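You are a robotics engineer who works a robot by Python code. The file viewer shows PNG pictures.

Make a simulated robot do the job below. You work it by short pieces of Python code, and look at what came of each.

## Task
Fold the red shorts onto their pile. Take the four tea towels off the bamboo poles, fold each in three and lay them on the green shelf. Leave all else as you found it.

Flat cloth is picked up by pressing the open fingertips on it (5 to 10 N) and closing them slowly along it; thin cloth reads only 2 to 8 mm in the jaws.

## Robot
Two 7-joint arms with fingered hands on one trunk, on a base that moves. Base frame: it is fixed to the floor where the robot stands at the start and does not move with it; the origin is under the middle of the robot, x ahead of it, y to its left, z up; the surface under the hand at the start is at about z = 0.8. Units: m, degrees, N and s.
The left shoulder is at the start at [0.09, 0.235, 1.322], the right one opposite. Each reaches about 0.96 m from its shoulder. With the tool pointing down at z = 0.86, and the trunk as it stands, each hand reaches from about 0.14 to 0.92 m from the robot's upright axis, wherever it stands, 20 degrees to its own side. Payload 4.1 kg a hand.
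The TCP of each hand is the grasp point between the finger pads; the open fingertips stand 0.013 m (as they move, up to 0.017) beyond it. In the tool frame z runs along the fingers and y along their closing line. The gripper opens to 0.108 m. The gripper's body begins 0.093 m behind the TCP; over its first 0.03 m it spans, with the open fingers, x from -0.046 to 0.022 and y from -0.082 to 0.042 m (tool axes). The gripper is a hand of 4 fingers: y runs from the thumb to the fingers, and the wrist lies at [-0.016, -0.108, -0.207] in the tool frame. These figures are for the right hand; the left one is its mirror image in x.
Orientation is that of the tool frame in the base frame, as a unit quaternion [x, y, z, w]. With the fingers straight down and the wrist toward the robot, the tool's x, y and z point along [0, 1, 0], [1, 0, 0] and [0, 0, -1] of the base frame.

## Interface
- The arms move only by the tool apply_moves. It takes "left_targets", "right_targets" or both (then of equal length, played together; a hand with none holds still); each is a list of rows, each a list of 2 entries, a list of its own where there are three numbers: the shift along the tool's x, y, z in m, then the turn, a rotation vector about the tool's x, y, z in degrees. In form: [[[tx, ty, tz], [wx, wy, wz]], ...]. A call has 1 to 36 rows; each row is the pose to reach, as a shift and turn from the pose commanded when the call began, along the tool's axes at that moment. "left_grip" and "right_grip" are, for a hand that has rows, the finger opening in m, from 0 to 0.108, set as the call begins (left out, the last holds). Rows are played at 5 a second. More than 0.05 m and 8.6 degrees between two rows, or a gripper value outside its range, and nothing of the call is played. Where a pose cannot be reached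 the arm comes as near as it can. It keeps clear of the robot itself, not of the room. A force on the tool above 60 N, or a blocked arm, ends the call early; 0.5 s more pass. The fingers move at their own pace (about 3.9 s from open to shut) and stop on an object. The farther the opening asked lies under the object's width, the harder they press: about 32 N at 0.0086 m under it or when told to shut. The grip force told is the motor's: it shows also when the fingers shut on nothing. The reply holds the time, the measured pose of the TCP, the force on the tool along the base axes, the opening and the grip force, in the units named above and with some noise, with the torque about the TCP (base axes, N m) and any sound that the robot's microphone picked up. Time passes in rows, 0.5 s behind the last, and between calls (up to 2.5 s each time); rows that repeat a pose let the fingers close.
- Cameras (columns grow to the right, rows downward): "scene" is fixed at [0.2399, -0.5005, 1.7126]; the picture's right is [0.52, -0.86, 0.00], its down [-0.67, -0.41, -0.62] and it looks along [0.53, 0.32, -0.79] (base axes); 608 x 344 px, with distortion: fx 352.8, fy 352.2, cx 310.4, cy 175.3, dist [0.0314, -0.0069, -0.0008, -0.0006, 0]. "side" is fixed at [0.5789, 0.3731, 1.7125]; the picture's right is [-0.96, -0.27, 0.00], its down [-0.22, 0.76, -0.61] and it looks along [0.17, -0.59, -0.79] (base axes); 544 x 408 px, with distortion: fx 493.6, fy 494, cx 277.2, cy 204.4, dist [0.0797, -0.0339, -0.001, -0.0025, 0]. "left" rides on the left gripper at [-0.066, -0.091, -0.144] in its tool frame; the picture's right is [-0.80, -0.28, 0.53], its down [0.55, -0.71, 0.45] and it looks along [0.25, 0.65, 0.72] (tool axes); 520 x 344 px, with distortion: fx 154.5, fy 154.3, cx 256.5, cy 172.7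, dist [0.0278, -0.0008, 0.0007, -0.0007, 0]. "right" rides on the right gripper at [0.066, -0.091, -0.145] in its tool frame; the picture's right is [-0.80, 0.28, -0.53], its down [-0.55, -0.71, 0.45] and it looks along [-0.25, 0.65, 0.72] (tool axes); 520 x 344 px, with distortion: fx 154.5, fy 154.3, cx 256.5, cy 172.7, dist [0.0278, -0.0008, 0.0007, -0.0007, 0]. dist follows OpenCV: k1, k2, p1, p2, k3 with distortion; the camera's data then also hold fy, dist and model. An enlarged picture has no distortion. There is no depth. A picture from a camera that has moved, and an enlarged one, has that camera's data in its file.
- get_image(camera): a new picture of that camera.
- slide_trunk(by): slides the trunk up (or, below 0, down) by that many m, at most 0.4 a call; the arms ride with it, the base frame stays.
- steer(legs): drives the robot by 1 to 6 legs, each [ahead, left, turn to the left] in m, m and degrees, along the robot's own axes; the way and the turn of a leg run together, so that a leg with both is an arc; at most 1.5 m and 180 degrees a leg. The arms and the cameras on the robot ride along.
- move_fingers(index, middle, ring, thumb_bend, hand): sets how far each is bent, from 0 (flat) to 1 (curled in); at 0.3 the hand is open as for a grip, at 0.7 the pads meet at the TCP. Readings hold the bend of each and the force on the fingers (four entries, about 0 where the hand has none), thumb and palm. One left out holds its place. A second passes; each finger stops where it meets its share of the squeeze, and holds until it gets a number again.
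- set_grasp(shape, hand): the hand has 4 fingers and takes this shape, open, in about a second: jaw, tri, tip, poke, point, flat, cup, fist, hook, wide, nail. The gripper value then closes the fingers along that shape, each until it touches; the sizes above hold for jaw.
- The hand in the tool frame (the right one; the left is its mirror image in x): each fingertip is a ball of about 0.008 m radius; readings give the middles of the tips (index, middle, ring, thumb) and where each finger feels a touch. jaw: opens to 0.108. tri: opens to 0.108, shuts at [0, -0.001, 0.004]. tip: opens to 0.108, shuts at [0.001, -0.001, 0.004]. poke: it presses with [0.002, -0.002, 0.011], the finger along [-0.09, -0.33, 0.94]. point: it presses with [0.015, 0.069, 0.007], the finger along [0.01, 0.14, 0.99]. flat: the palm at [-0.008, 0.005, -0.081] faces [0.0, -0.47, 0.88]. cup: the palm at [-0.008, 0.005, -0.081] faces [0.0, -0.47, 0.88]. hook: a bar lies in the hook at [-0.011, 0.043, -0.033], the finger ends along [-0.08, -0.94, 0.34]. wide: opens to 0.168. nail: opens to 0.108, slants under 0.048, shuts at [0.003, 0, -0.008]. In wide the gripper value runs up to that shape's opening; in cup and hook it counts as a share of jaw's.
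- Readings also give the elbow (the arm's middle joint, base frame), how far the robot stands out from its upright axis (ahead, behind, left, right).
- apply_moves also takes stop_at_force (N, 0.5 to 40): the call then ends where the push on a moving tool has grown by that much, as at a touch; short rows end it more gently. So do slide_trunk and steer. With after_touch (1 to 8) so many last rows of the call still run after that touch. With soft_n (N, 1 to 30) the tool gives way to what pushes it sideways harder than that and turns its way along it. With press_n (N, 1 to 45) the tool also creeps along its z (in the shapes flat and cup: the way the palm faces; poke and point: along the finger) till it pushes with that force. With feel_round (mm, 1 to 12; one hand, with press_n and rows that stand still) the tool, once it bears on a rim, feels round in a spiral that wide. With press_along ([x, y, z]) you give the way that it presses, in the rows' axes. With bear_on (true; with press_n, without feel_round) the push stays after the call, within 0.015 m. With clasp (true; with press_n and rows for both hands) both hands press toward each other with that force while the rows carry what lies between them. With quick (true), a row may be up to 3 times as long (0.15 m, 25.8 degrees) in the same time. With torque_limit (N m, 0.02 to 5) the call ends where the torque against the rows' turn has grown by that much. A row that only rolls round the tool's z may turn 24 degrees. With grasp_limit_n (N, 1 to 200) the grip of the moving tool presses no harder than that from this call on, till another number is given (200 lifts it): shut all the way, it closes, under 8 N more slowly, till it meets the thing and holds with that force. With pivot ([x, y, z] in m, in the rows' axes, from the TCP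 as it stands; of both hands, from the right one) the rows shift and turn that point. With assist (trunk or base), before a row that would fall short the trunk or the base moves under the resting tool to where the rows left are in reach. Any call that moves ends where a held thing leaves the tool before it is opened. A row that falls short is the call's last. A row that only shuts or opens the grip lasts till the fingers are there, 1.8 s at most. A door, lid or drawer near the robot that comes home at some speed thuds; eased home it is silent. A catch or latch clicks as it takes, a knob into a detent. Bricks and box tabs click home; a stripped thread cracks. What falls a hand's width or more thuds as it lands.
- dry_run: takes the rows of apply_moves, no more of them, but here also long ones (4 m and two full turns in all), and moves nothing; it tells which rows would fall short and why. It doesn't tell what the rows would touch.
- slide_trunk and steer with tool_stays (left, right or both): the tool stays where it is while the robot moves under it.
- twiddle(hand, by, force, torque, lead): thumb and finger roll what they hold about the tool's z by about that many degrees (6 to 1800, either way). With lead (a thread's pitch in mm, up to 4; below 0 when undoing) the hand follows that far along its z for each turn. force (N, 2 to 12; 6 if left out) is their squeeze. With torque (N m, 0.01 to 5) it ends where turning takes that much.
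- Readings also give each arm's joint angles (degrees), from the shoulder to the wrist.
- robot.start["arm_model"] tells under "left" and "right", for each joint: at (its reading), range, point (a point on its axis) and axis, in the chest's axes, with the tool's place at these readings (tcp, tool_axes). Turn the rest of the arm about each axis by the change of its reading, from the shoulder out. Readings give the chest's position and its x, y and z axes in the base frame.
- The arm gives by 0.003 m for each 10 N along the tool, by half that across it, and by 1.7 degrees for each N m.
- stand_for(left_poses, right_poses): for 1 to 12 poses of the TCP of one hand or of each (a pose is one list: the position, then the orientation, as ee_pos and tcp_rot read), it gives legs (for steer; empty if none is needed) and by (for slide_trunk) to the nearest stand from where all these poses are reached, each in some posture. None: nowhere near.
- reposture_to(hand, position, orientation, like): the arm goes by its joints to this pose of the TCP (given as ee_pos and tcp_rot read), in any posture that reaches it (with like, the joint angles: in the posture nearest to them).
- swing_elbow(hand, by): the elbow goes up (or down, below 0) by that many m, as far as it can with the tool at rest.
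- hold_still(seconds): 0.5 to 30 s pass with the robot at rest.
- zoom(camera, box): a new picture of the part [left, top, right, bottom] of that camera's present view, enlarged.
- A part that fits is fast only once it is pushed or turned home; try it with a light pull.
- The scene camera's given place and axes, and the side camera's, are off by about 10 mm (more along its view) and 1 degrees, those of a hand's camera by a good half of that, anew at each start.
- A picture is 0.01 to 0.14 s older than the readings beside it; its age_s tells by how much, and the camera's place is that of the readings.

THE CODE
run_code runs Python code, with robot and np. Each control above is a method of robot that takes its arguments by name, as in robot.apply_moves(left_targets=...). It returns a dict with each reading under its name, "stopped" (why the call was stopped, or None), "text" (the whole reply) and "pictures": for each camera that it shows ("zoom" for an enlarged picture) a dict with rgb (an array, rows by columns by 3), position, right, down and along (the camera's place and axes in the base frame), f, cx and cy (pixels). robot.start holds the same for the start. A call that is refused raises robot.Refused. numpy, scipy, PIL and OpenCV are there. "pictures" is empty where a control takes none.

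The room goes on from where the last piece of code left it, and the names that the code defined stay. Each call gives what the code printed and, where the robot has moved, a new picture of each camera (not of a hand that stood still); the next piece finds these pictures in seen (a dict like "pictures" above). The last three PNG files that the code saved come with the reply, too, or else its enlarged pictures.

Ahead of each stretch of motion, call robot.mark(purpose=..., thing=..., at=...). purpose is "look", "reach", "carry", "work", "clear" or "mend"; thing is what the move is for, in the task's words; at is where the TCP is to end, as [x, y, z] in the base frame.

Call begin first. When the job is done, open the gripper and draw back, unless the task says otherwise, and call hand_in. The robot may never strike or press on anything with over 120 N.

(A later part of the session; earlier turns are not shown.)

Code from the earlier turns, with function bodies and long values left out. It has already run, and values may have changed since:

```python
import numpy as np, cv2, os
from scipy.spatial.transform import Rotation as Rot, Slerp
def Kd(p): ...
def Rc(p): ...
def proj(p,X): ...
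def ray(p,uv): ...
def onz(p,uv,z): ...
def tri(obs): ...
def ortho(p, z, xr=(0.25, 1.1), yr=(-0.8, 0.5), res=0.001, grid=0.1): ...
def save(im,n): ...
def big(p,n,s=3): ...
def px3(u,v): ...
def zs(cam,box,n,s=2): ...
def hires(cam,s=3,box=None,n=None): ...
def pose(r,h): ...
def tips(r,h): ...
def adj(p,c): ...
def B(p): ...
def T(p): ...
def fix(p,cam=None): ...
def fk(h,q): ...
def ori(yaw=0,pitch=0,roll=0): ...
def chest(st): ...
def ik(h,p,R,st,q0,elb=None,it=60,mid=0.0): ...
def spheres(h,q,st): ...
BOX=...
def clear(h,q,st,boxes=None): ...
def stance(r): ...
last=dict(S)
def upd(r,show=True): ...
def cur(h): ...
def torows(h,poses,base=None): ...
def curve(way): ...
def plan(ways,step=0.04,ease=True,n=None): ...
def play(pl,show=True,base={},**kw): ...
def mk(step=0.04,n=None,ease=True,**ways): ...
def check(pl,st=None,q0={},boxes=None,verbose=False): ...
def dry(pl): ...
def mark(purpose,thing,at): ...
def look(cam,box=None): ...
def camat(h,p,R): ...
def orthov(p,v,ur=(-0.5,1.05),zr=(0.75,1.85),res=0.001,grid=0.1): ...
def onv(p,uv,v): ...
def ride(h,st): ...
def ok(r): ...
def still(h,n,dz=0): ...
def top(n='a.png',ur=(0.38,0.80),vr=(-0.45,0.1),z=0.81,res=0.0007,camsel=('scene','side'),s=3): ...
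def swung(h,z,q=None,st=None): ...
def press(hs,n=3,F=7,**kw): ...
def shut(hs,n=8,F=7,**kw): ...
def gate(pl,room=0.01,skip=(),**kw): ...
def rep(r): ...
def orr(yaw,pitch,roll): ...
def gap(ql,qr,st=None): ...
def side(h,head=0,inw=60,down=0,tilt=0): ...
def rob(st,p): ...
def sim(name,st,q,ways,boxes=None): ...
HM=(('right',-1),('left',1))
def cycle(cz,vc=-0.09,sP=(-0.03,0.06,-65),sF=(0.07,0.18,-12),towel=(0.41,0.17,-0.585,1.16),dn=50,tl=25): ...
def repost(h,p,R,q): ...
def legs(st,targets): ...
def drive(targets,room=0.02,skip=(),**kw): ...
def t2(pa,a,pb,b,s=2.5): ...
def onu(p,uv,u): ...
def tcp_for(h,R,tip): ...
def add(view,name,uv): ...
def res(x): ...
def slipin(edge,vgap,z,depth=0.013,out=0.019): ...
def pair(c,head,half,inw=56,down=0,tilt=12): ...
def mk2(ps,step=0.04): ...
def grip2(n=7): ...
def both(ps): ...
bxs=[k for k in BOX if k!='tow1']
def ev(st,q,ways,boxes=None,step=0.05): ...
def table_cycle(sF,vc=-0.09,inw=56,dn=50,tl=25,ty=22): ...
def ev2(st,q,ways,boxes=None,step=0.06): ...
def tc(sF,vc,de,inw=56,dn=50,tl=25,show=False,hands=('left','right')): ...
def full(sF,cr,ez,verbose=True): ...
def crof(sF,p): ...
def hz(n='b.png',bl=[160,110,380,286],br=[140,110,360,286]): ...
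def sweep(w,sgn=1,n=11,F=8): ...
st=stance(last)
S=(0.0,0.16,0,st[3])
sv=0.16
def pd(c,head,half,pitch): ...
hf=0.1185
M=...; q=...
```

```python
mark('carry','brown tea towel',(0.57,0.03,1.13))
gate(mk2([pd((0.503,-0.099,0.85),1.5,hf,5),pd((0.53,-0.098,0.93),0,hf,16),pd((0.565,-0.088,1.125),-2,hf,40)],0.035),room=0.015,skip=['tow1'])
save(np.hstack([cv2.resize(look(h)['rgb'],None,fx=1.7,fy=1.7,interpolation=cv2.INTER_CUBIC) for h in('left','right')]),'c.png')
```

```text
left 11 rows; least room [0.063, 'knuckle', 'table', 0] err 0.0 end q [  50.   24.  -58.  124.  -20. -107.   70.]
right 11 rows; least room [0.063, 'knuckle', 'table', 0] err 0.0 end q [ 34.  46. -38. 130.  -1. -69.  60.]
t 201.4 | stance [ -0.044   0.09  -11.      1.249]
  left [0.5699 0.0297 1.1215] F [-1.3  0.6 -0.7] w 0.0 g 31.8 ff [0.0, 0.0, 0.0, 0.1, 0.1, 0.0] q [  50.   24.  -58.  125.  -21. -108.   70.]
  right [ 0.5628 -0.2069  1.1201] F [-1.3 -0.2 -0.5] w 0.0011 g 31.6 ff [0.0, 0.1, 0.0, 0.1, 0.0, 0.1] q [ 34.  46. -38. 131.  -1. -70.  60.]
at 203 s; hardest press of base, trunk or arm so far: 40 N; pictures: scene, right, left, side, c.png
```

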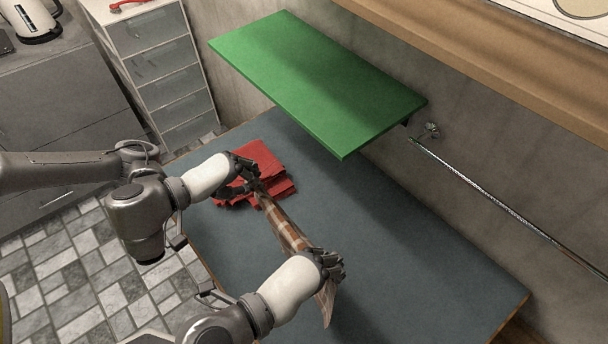

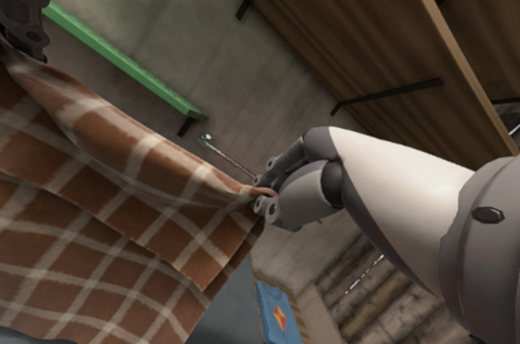

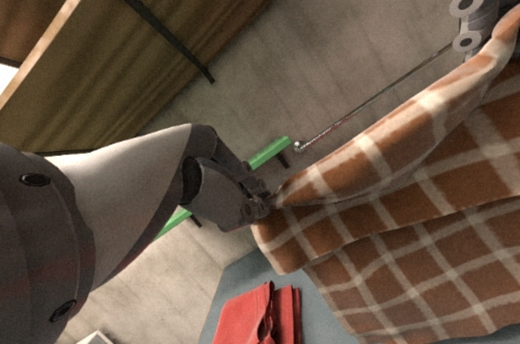

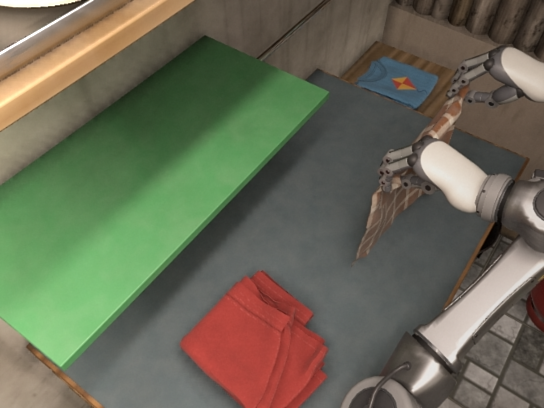

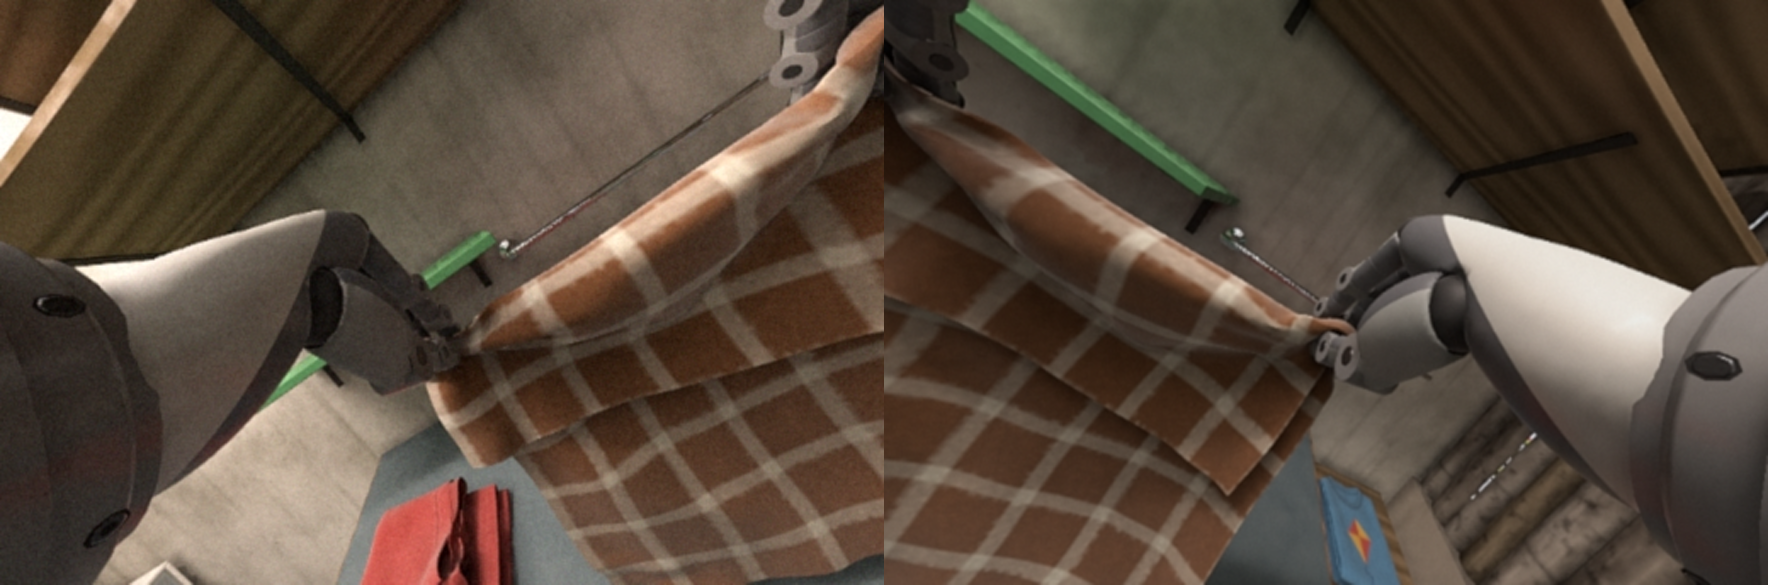

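```python
pL=fix(hires('left',2.5),'left'); pR=fix(hires('right',2.5),'right')
def overlay(p,lines,n):
    im=p['rgb'].copy()
    for a,b,col in lines:
        P=np.linspace(a,b,40); uv=proj(p,P)
        for x in uv:
            if np.all(np.isfinite(x)) and abs(x).max()<5000: cv2.circle(im,(int(x[0]),int(x[1])),2,col,-1)
    save(im,n)
L=[((1.018,-0.9,1.49),(1.018,0.7,1.49),(255,0,0)),((0.665,-0.9,1.49),(0.665,0.7,1.49),(255,0,0)),((0.738,-0.05,1.149),(0.738,0.527,1.149),(255,255,0)),((0.738,-0.05,1.149),(1.018,-0.05,1.149),(255,255,0))]
overlay(pL,L,'a.png'); overlay(pR,L,'b.png')
```

```text
at 209 s; hardest press of base, trunk or arm so far: 40 N; pictures: a.png, b.png
```

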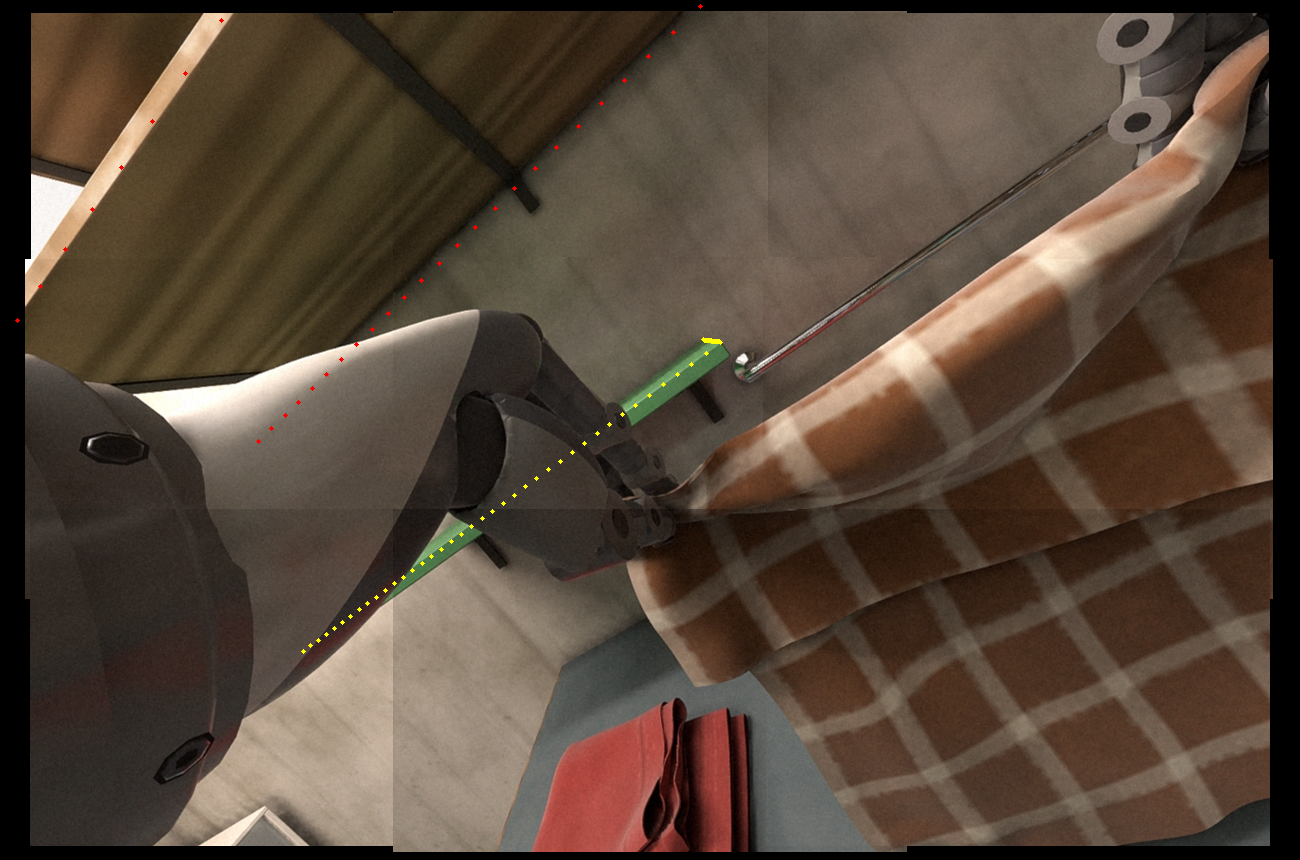

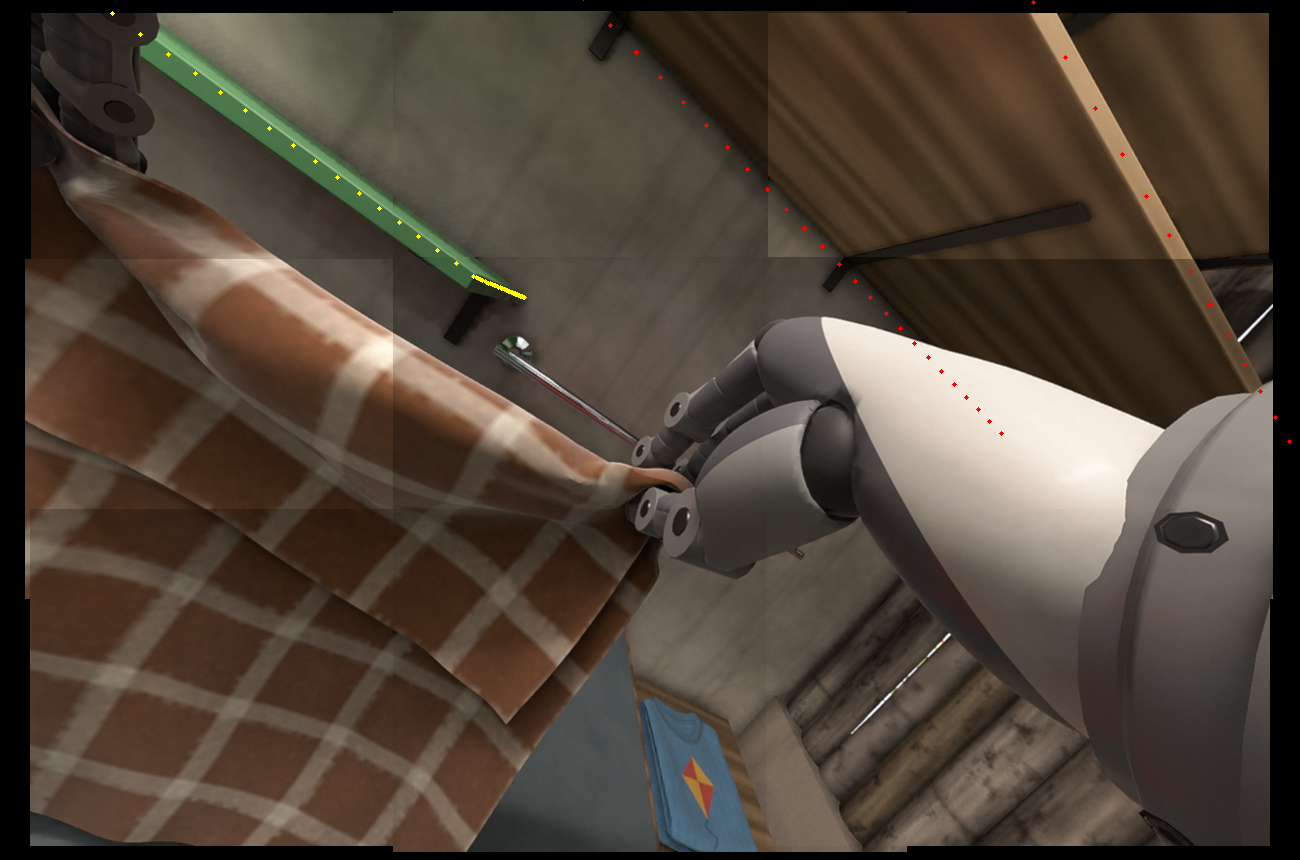

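```python
print('junction L',onu(pL,np.array([[682,12],[540,158],[350,338]],float),1.018))
print('junction R',onu(pR,np.array([[640,45],[770,185],[890,310]],float),1.018))
print('bracket L',onu(pL,np.array([[512,182],[535,208]],float),1.015))
print('bracket R',onu(pR,np.array([[846,262],[828,288],[615,25],[596,54]],float),1.015))
print('front L',onz(pL,np.array([[232,14],[28,303]],float),1.505)); print('front R',onz(pR,np.array([[1030,14],[1250,388]],float),1.505))
print('bracket tip R',onz(pR,np.array([[1086,212]],float),1.5))
# hanging hem
ps=look('side'); 
print(onu(ps,np.array([[358,259]],float),0.578))
```

```text
junction L [[ 1.018  -0.264   1.5004]
 [ 1.018  -0.0116  1.4959]
 [ 1.018   0.414   1.5051]]
junction R [[ 1.018   0.0034  1.4998]
 [ 1.018  -0.2422  1.4969]
 [ 1.018  -0.5327  1.4981]]
bracket L [[1.015  0.0406 1.4979]
 [1.015  0.0362 1.4506]]
bracket R [[ 1.015  -0.4133  1.4983]
 [ 1.015  -0.4168  1.4516]
 [ 1.015   0.0389  1.493 ]
 [ 1.015   0.0395  1.4526]]
front L [[0.6793 0.0826 1.505 ]
 [0.6765 0.3682 1.505 ]]
front R [[ 0.6815 -0.2536  1.505 ]
 [ 0.6825 -0.6734  1.505 ]]
bracket tip R [[ 0.7108 -0.4185  1.5   ]]
[[0.578  0.076  0.9207]]
at 209 s; hardest press of base, trunk or arm so far: 40 N; pictures: none, as the robot has not moved
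```

```python
st=stance(last); S=(0.0,0.16,0)
mark('carry','brown tea towel',(0.61,0.28,1.375))
gate(mk2([pd(rob(st,(0.615,-0.035,1.27)),-8,hf,54),pd(rob(st,(0.615,0,1.375)),st[2],hf,62)],0.04),room=0.015,skip=['tow1'])
drive([S],room=0.015,skip=['tow1'])
```

```text
left 8 rows; least room [0.101, 'knuckle', 'upshelf', 7] err 0.0 end q [ 64.  38. -40. 134. -10. -97.  60.]
right 8 rows; least room [0.139, 'elbow', 'pole1', 5] err 0.0 end q [ 62.  37. -38. 134. -11. -96.  58.]
t 211.4 | stance [ -0.044   0.091 -11.      1.25 ]
  left [0.5807 0.089  1.3749] F [ 2.2  1.1 -2.9] w 0.0 g 32.0 ff [0.1, 0.0, 0.0, 0.0, 0.0, 0.0] q [ 64.  38. -40. 135. -10. -98.  60.]
  right [ 0.5371 -0.1425  1.3748] F [-1.7 -0.9 -1. ] w 0.0006 g 31.9 ff [0.0, 0.0, 0.0, 0.1, 0.0, 0.0] q [ 63.  37. -39. 135. -11. -98.  58.]
drive: least room (np.float64(0.077), 'knuckle', 'upshelf', 'right')
t 213.5 | stance [-0.002  0.162  0.2    1.25 ]
  left [0.611  0.2797 1.3753] F [ 1.1  1.6 -1.1] w 0.0 g 32.4 ff [0.0, 0.1, 0.0, 0.0, 0.1, 0.1] q [ 64.  38. -40. 135. -10. -98.  60.]
  right [0.6124 0.0439 1.3751] F [-1.7 -0.7  0.1] w 0.0004 g 32.1 ff [0.1, 0.1, 0.0, 0.0, 0.0, 0.0] q [ 63.  37. -39. 135. -11. -98.  58.]
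at 214 s; hardest press of base, trunk or arm so far: 40 N; pictures: scene, right, left, side
```

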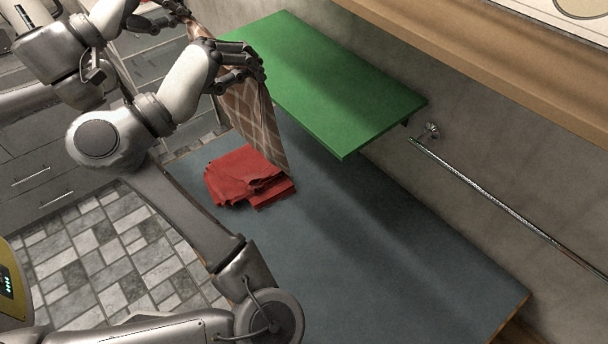

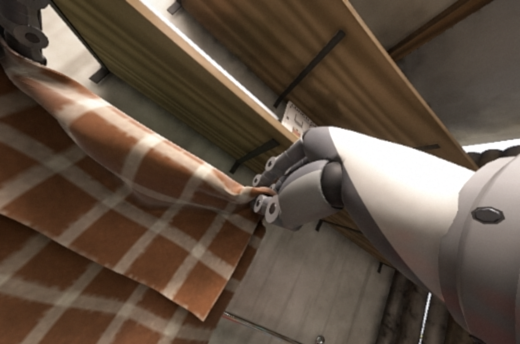

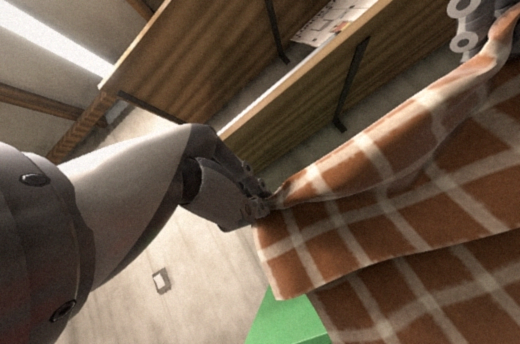

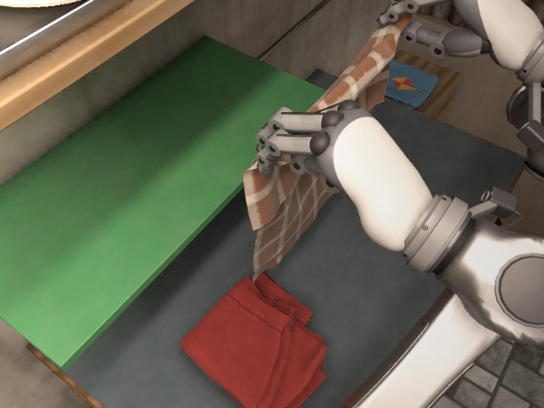

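```python
sv=0.162
mark('carry','brown tea towel',(0.86,sv+hf,1.37))
gate(mk2([pd((0.76,sv,1.375),0,hf,62),pd((0.86,sv,1.368),0,hf,62)],0.03),room=0.015,skip=['tow1'])
top('a.png',ur=(0.70,1.03),vr=(-0.07,0.40),z=1.151)
```

```text
left 10 rows; least room [0.027, 'knuckle', 'upshelf', 3] err 0.0 end q [ 70.  33. -42.  85. -12. -56.  68.]
right 10 rows; least room [0.027, 'knuckle', 'upshelf', 3] err 0.0 end q [ 68.  33. -40.  86. -12. -56.  66.]
t 217.3 | stance [0.    0.162 0.2   1.25 ]
  left [0.8601 0.2805 1.3675] F [-1.4  1.4  0. ] w 0.0 g 31.7 ff [0.1, 0.1, 0.1, 0.0, 0.0, 0.0] q [ 70.  33. -41.  87. -12. -57.  67.]
  right [0.8609 0.043  1.3676] F [-2.7 -1.1 -0.9] w 0.0004 g 32.0 ff [0.0, 0.0, 0.1, 0.0, 0.0, 0.0] q [ 69.  32. -39.  87. -12. -57.  65.]
at 218 s; hardest press of base, trunk or arm so far: 40 N; pictures: scene, right, left, side, a.png
```

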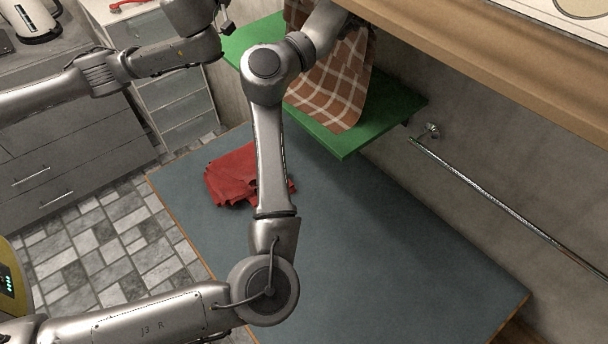

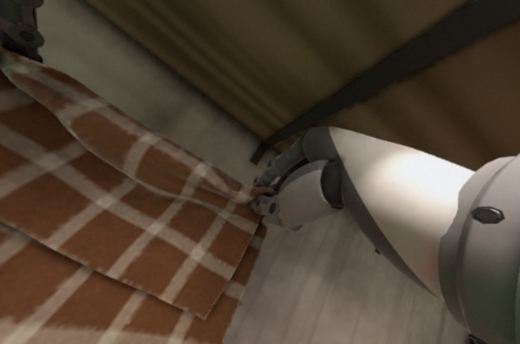

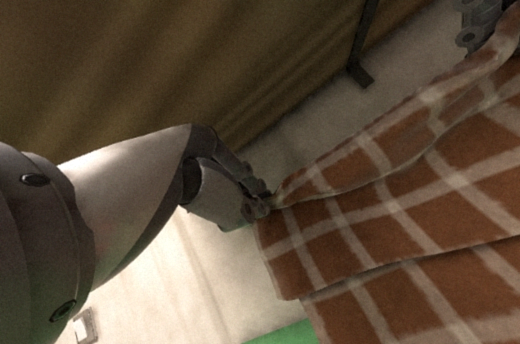

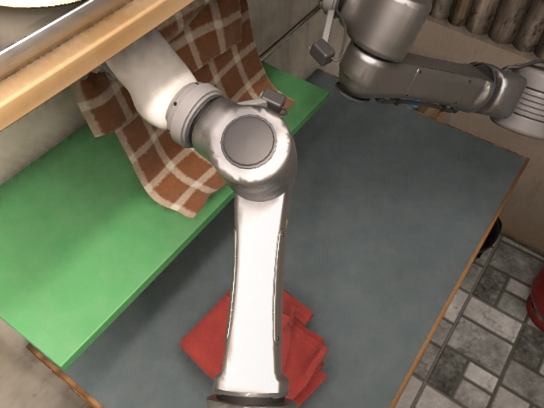

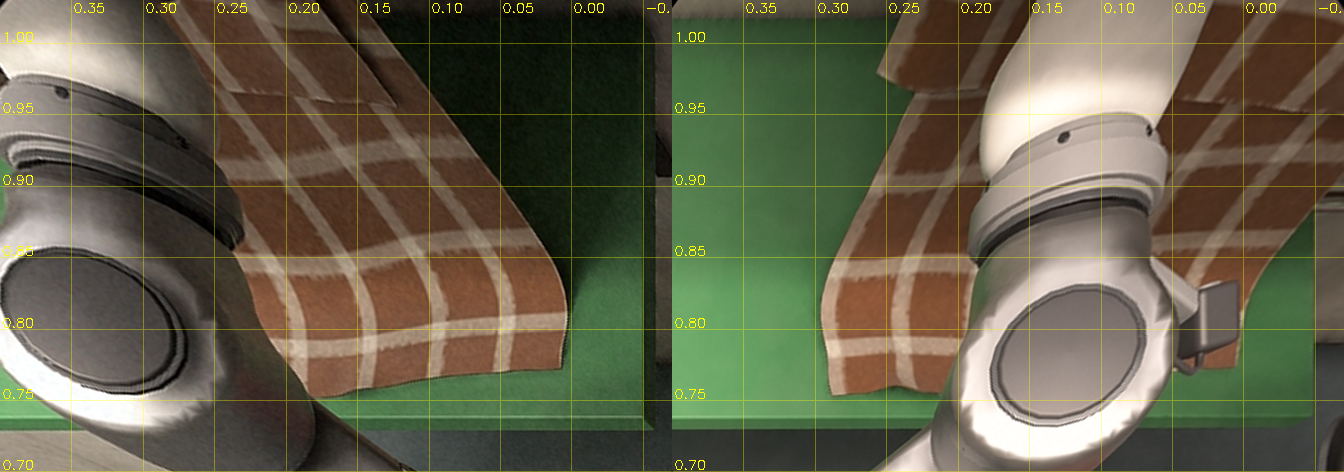

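```python
mark('work','brown tea towel',(0.79,sv+hf,1.172))
W={}
for h,m in HM:
    du={'left':-0.005,'right':0.006}[h]; v=sv-0.004+m*hf
    W[h]=[((0.893+du/2,v+0.003,1.32),ori(0,57)),((0.907+du,v,1.278),ori(0,52)),((0.868+du,v,1.232),ori(0,48)),((0.82+du,v,1.19),ori(0,45)),((0.793+du,v,1.172),ori(0,45))]
gate(mk(step=0.022,**W),room=0.003,skip=['tow1'])
top('a.png',ur=(0.70,1.03),vr=(-0.07,0.40),z=1.153); hz()
```

```text
right 14 rows; least room [0.017, 'thumb', 'shelf', 13] err 0.0 end q [ 53.  34. -43. 101.  -8. -67.  65.]
left 14 rows; least room [0.022, 'thumb', 'shelf', 13] err 0.0 end q [ 54.  33. -46. 102.  -9. -70.  67.]
t 222.5 | stance [-0.001  0.162  0.2    1.25 ]
  left [0.7883 0.2764 1.172 ] F [ 1.5 -0.2  0.2] w 0.0 g 31.6 ff [0.0, 0.0, 0.0, 0.1, 0.0, 0.0] q [ 54.  34. -46. 103.  -8. -70.  67.]
  right [0.798  0.0404 1.1716] F [-0.8 -0.1 -0.7] w 0.0004 g 31.2 ff [0.0, 0.0, 0.1, 0.1, 0.0, 0.0] q [ 53.  34. -44. 102.  -8. -68.  65.]
at 224 s; hardest press of base, trunk or arm so far: 40 N; pictures: scene, right, left, side, a.png, b.png
```

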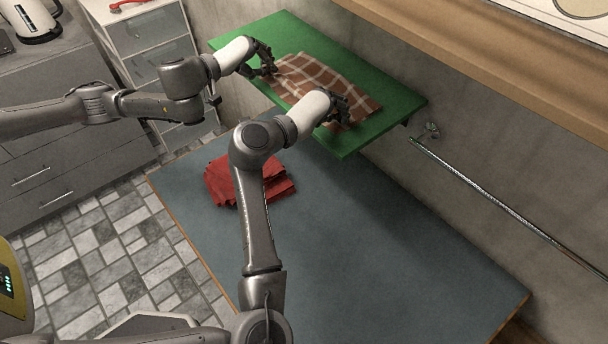

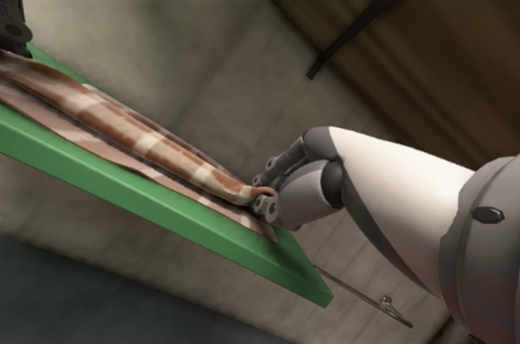

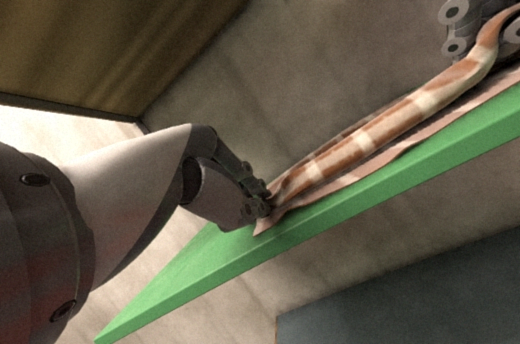

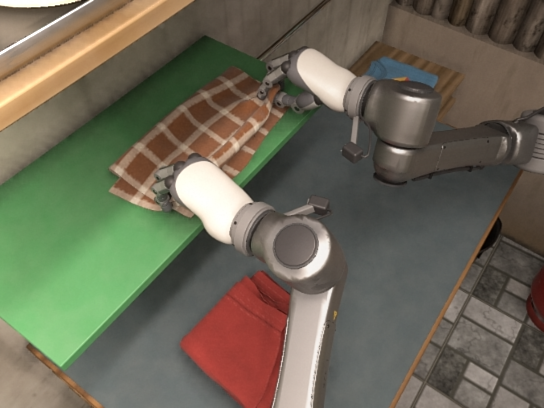

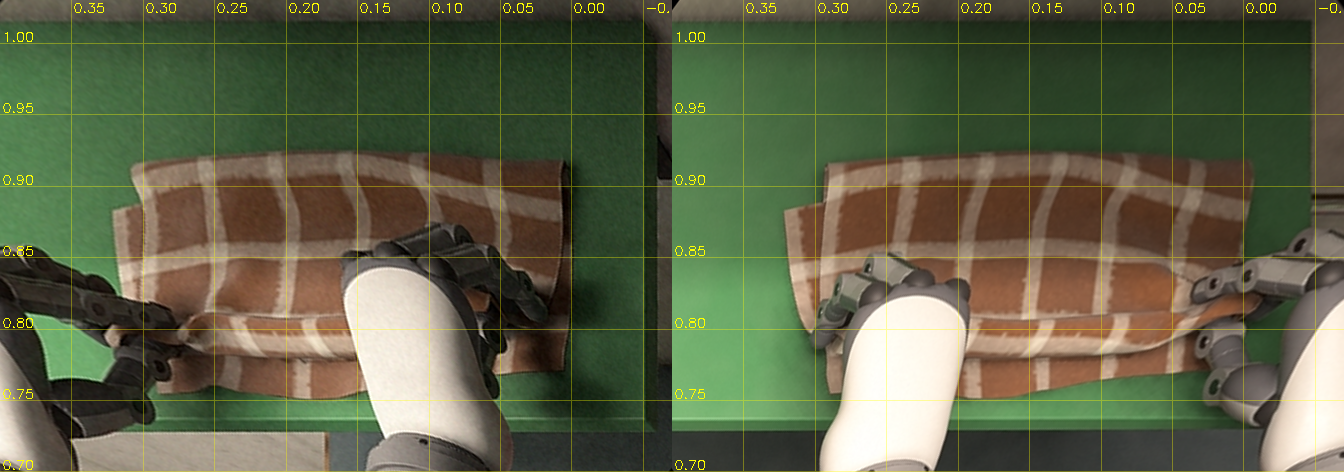

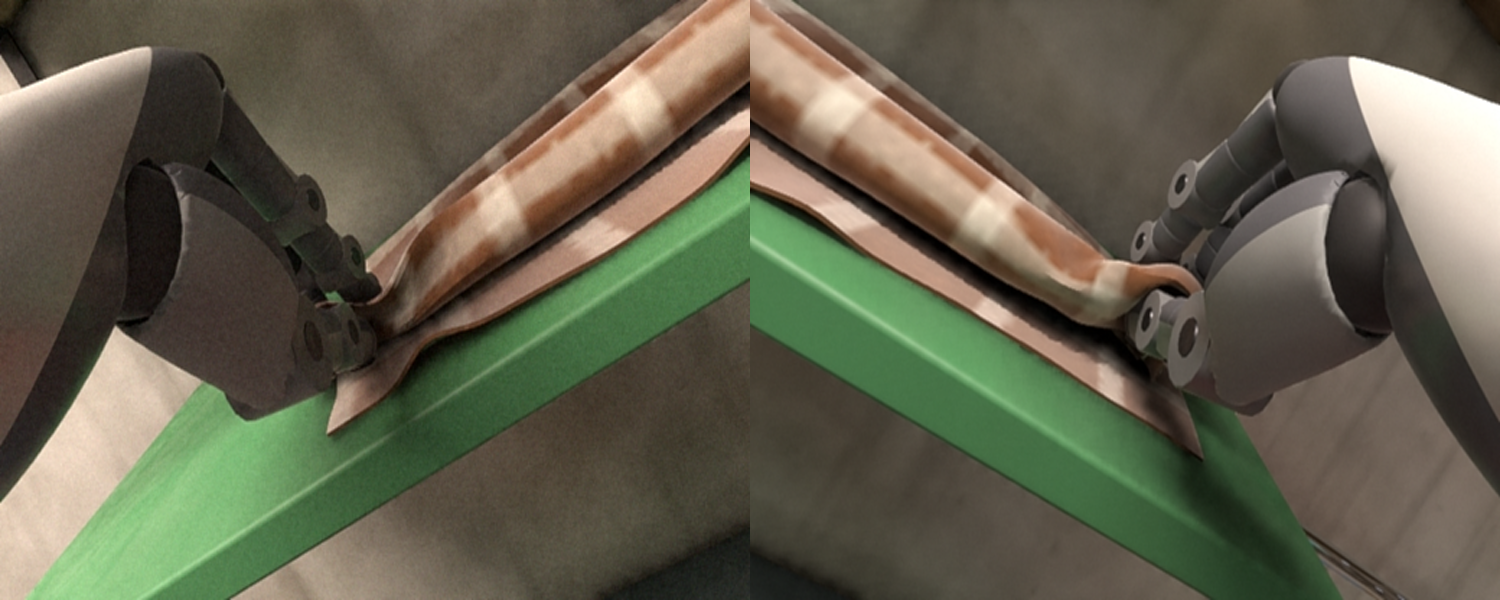

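```python
mark('clear','brown tea towel',(0.68,sv+hf,1.24))
pl={}
for h,m in HM:
    p,R=cur(h)
    pl[h]=[(p+np.array([du,0,dz]),R) for du,dz in [(0.001,0.002),(0.002,0.004),(0.002,0.006),(0.001,0.009),(-0.003,0.012),(-0.012,0.015),(-0.026,0.02),(-0.046,0.028),(-0.072,0.04),(-0.098,0.052),(-0.112,0.058)]]
gate(pl,room=0.003,skip=['tow1'],left_grip=0.036,right_grip=0.036)
top('a.png',ur=(0.70,1.03),vr=(-0.07,0.40),z=1.153); hz()
```

```text
right 11 rows; least room [0.019, 'thumb', 'shelf', 0] err 0.0 end q [ 53.  37. -41. 124.  -4. -88.  62.]
left 11 rows; least room [0.023, 'thumb', 'shelf', 0] err 0.0 end q [ 54.  36. -44. 125.  -5. -90.  64.]
t 226.5 | stance [-0.001  0.162  0.2    1.249]
  left [0.6766 0.277  1.2307] F [-1.2  0.8 -0.9] w 0.0355 g 0.0 ff [0.1, 0.0, 0.0, 0.0, 0.1, 0.0] q [ 54.  37. -43. 126.  -5. -90.  64.]
  right [0.6864 0.0404 1.2294] F [-1.3 -1.1 -0.1] w 0.037 g 0.0 ff [0.0, 0.0, 0.0, 0.0, 0.0, 0.0] q [ 53.  37. -41. 124.  -4. -88.  62.]
at 226 s; hardest press of base, trunk or arm so far: 40 N; pictures: scene, right, left, side, a.png, b.png
```

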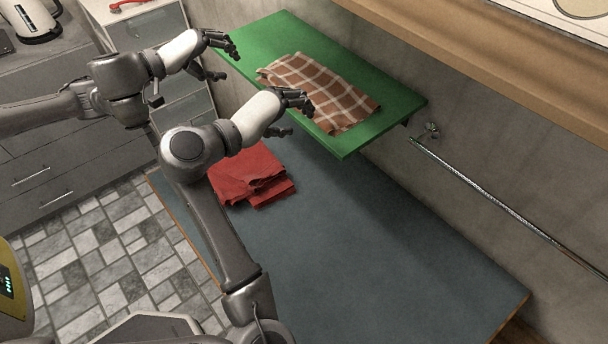

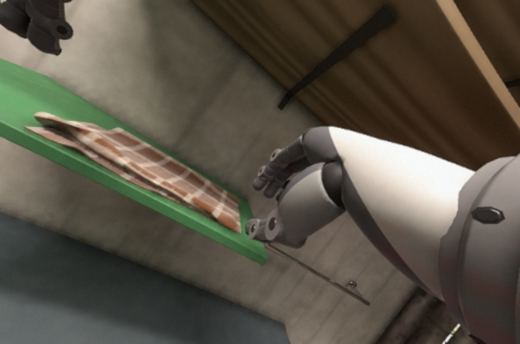

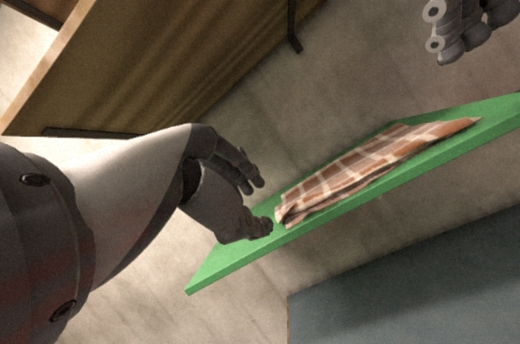

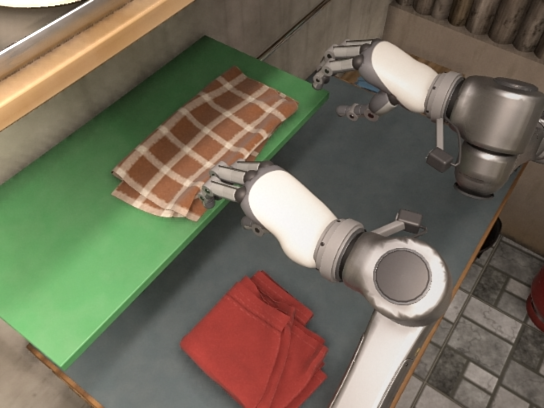

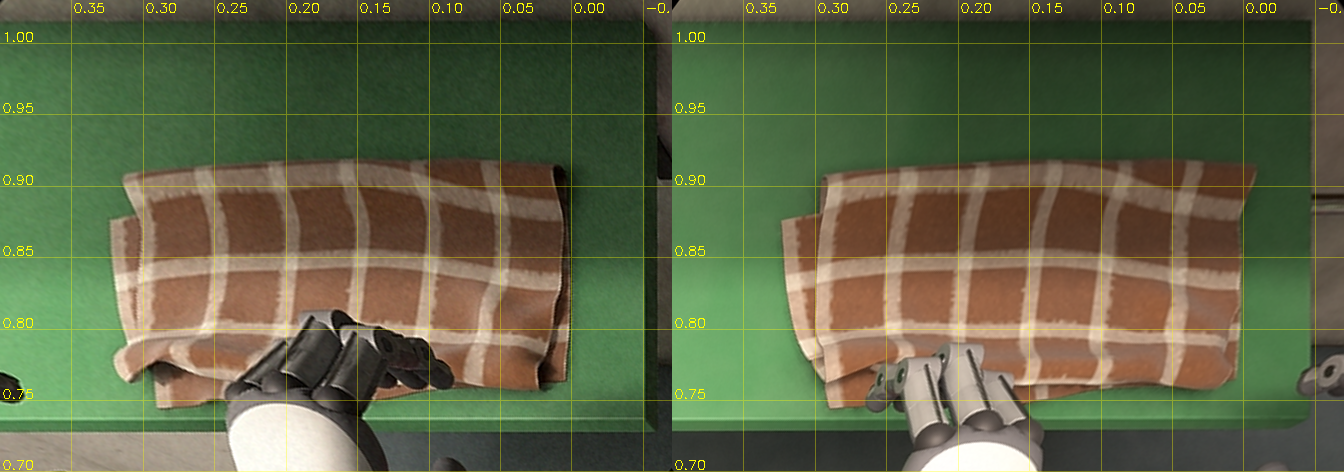

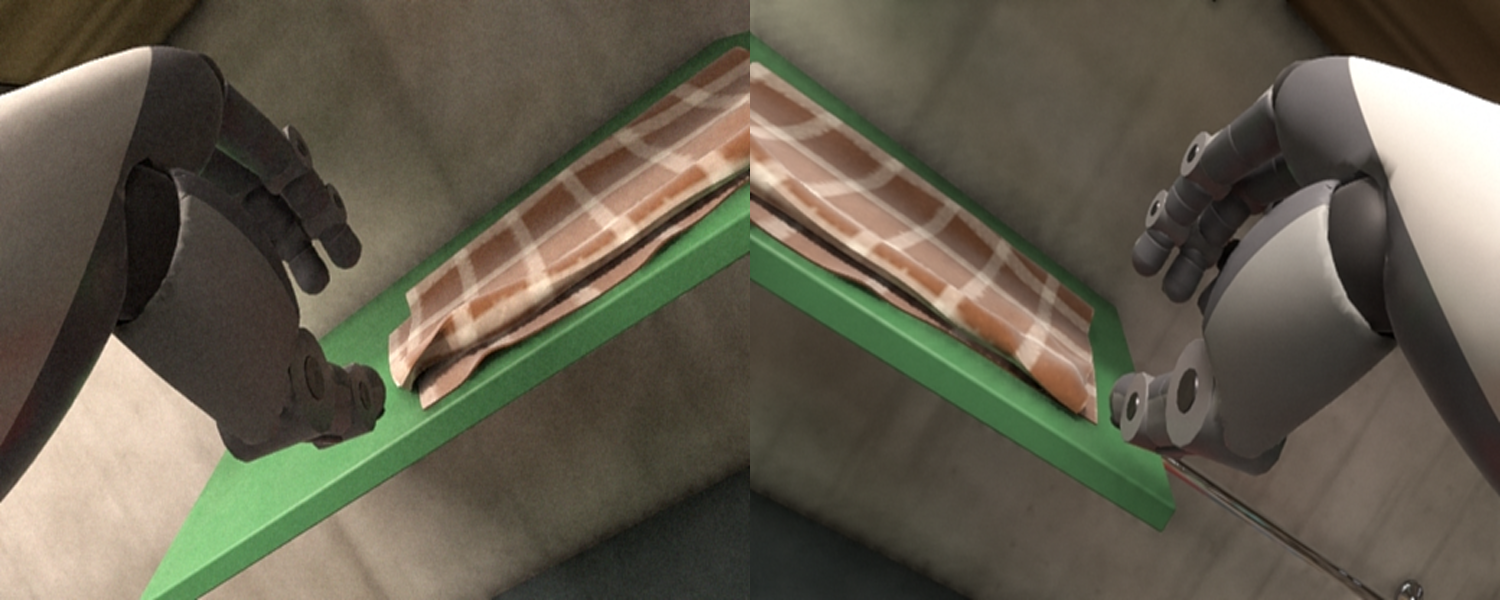

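```python
st=stance(last); P=(-0.078,0.27,-90,st[3]); S4=(0.0,0.16,0,st[3])
BOX['tow1']=([-0.23,-0.66,0.99],[0.07,-0.585,1.26])
q={h:np.array(last[h+'_joint angles']) for h,m in HM}
q,M=ev2(P,q,both([pair((-0.078,-0.53,1.15),-90,0.165),pair((-0.078,-0.59,1.148),-90,0.119)]),bxs); print('grasp',M,{h:np.round(q[h]) for h in q})
q,M=ev2(P,q,both([pair((-0.078,-0.49,1.17),-90,0.119),pair((-0.078,-0.39,1.27),-90,0.119,56,-6,14),pair((-0.078,-0.34,1.372),-90,0.119,56,-12,15)]),bxs); print('pull',M,{h:np.round(q[h]) for h in q})
q,M=ev2(S4,q,both([pair((0.86,sv,1.372),0,0.119,56,-12,15),pair((0.90,sv,1.295),0,0.119,56,-8,20),pair((0.79,sv,1.20),0,0.119,56,-5,25),pair((0.785,sv,1.215),0,0.18,56,-5,25),pair((0.66,sv,1.2),0,0.18,56,0,15)]),bxs); print('lay',M,{h:np.round(q[h]) for h in q})
mark('reach','green tea towel',(0.04,-0.41,1.23))
drive([P[:3]],room=0.02)
```

```text
grasp {'left': ((0.119, 'wrist', 'pole1'), 0.0, (17, 4), 1.0), 'right': ((0.119, 'wrist', 'pole1'), 0.0, (19, 4), 1.0)} {'right': array([ 42.,  15., -13.,  85.,  13., -35.,  92.]), 'left': array([ 42.,  16., -15.,  85.,  12., -35.,  94.])}
pull {'left': ((0.141, 'elbow', 'table'), 0.0, (7, 4), 1.03), 'right': ((0.164, 'wrist', 'pole1'), 0.0, (6, 4), 1.02)} {'right': array([ 44.,  22., -11., 138.,   8., -77., 100.]), 'left': array([ 44.,  23., -13., 137.,   8., -77., 102.])}
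lay {'left': ((0.056, 'wrist', 'shelf'), 0.0, (14, 4), 0.95), 'right': ((0.056, 'wrist', 'shelf'), 0.0, (14, 4), 0.95)} {'right': array([ 24.,  25., -10., 130.,  15., -60.,  96.]), 'left': array([ 25.,  27., -11., 130.,  15., -60.,  98.])}
drive: least room (np.float64(0.128), 'knuckle', 'pole1', 'right')
t 231.1 | stance [ -0.082   0.263 -89.3     1.249]
  left [ 0.037  -0.4138  1.2307] F [ 2.6  1.2 -1. ] w 0.0355 g 0.1 ff [0.1, 0.0, 0.0, 0.0, 0.1, 0.0] q [ 54.  37. -44. 126.  -5. -90.  63.]
  right [-0.1992 -0.425   1.2299] F [-1.6  1.6 -0.3] w 0.037 g 0.1 ff [0.0, 0.0, 0.1, 0.0, 0.1, 0.0] q [ 53.  37. -41. 124.  -4. -88.  62.]
at 231 s; hardest press of base, trunk or arm so far: 40 N; pictures: scene, right, left, side
```

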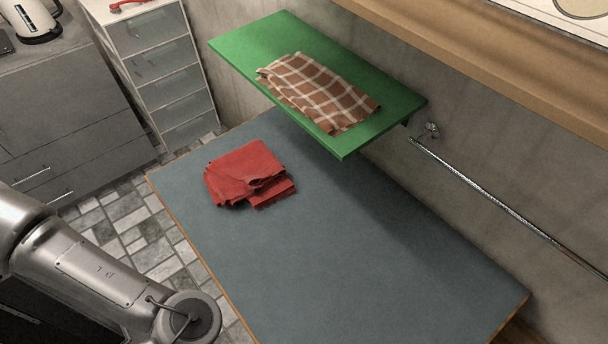

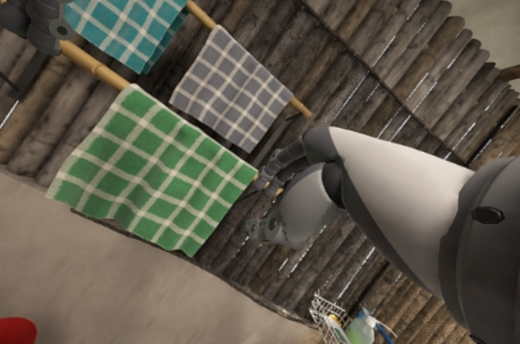

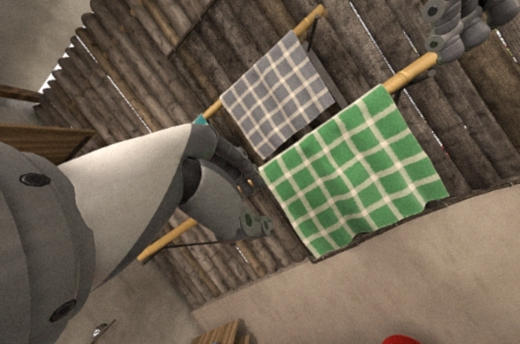

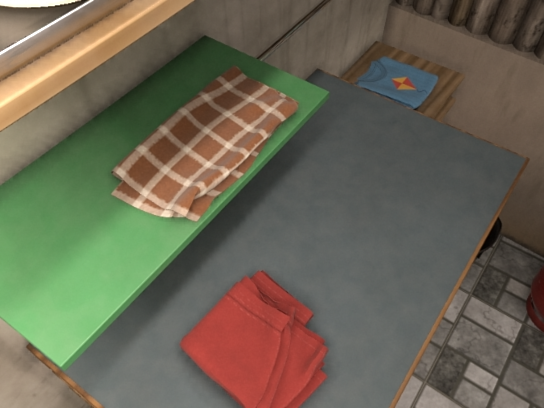

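```python
pL=fix(hires('left',4,[200,0,470,280]),'left'); pR=fix(hires('right',4,[30,0,320,280]),'right')
save(pL['rgb'],'a.png'); save(pR['rgb'],'b.png')
save(np.hstack([orthov(p,-0.582,(-0.30,0.14),(0.96,1.30),0.0006,0.05) for p in (pL,pR)]),'c.png')
```

```text
at 231 s; hardest press of base, trunk or arm so far: 40 N; pictures: a.png, b.png, c.png
```

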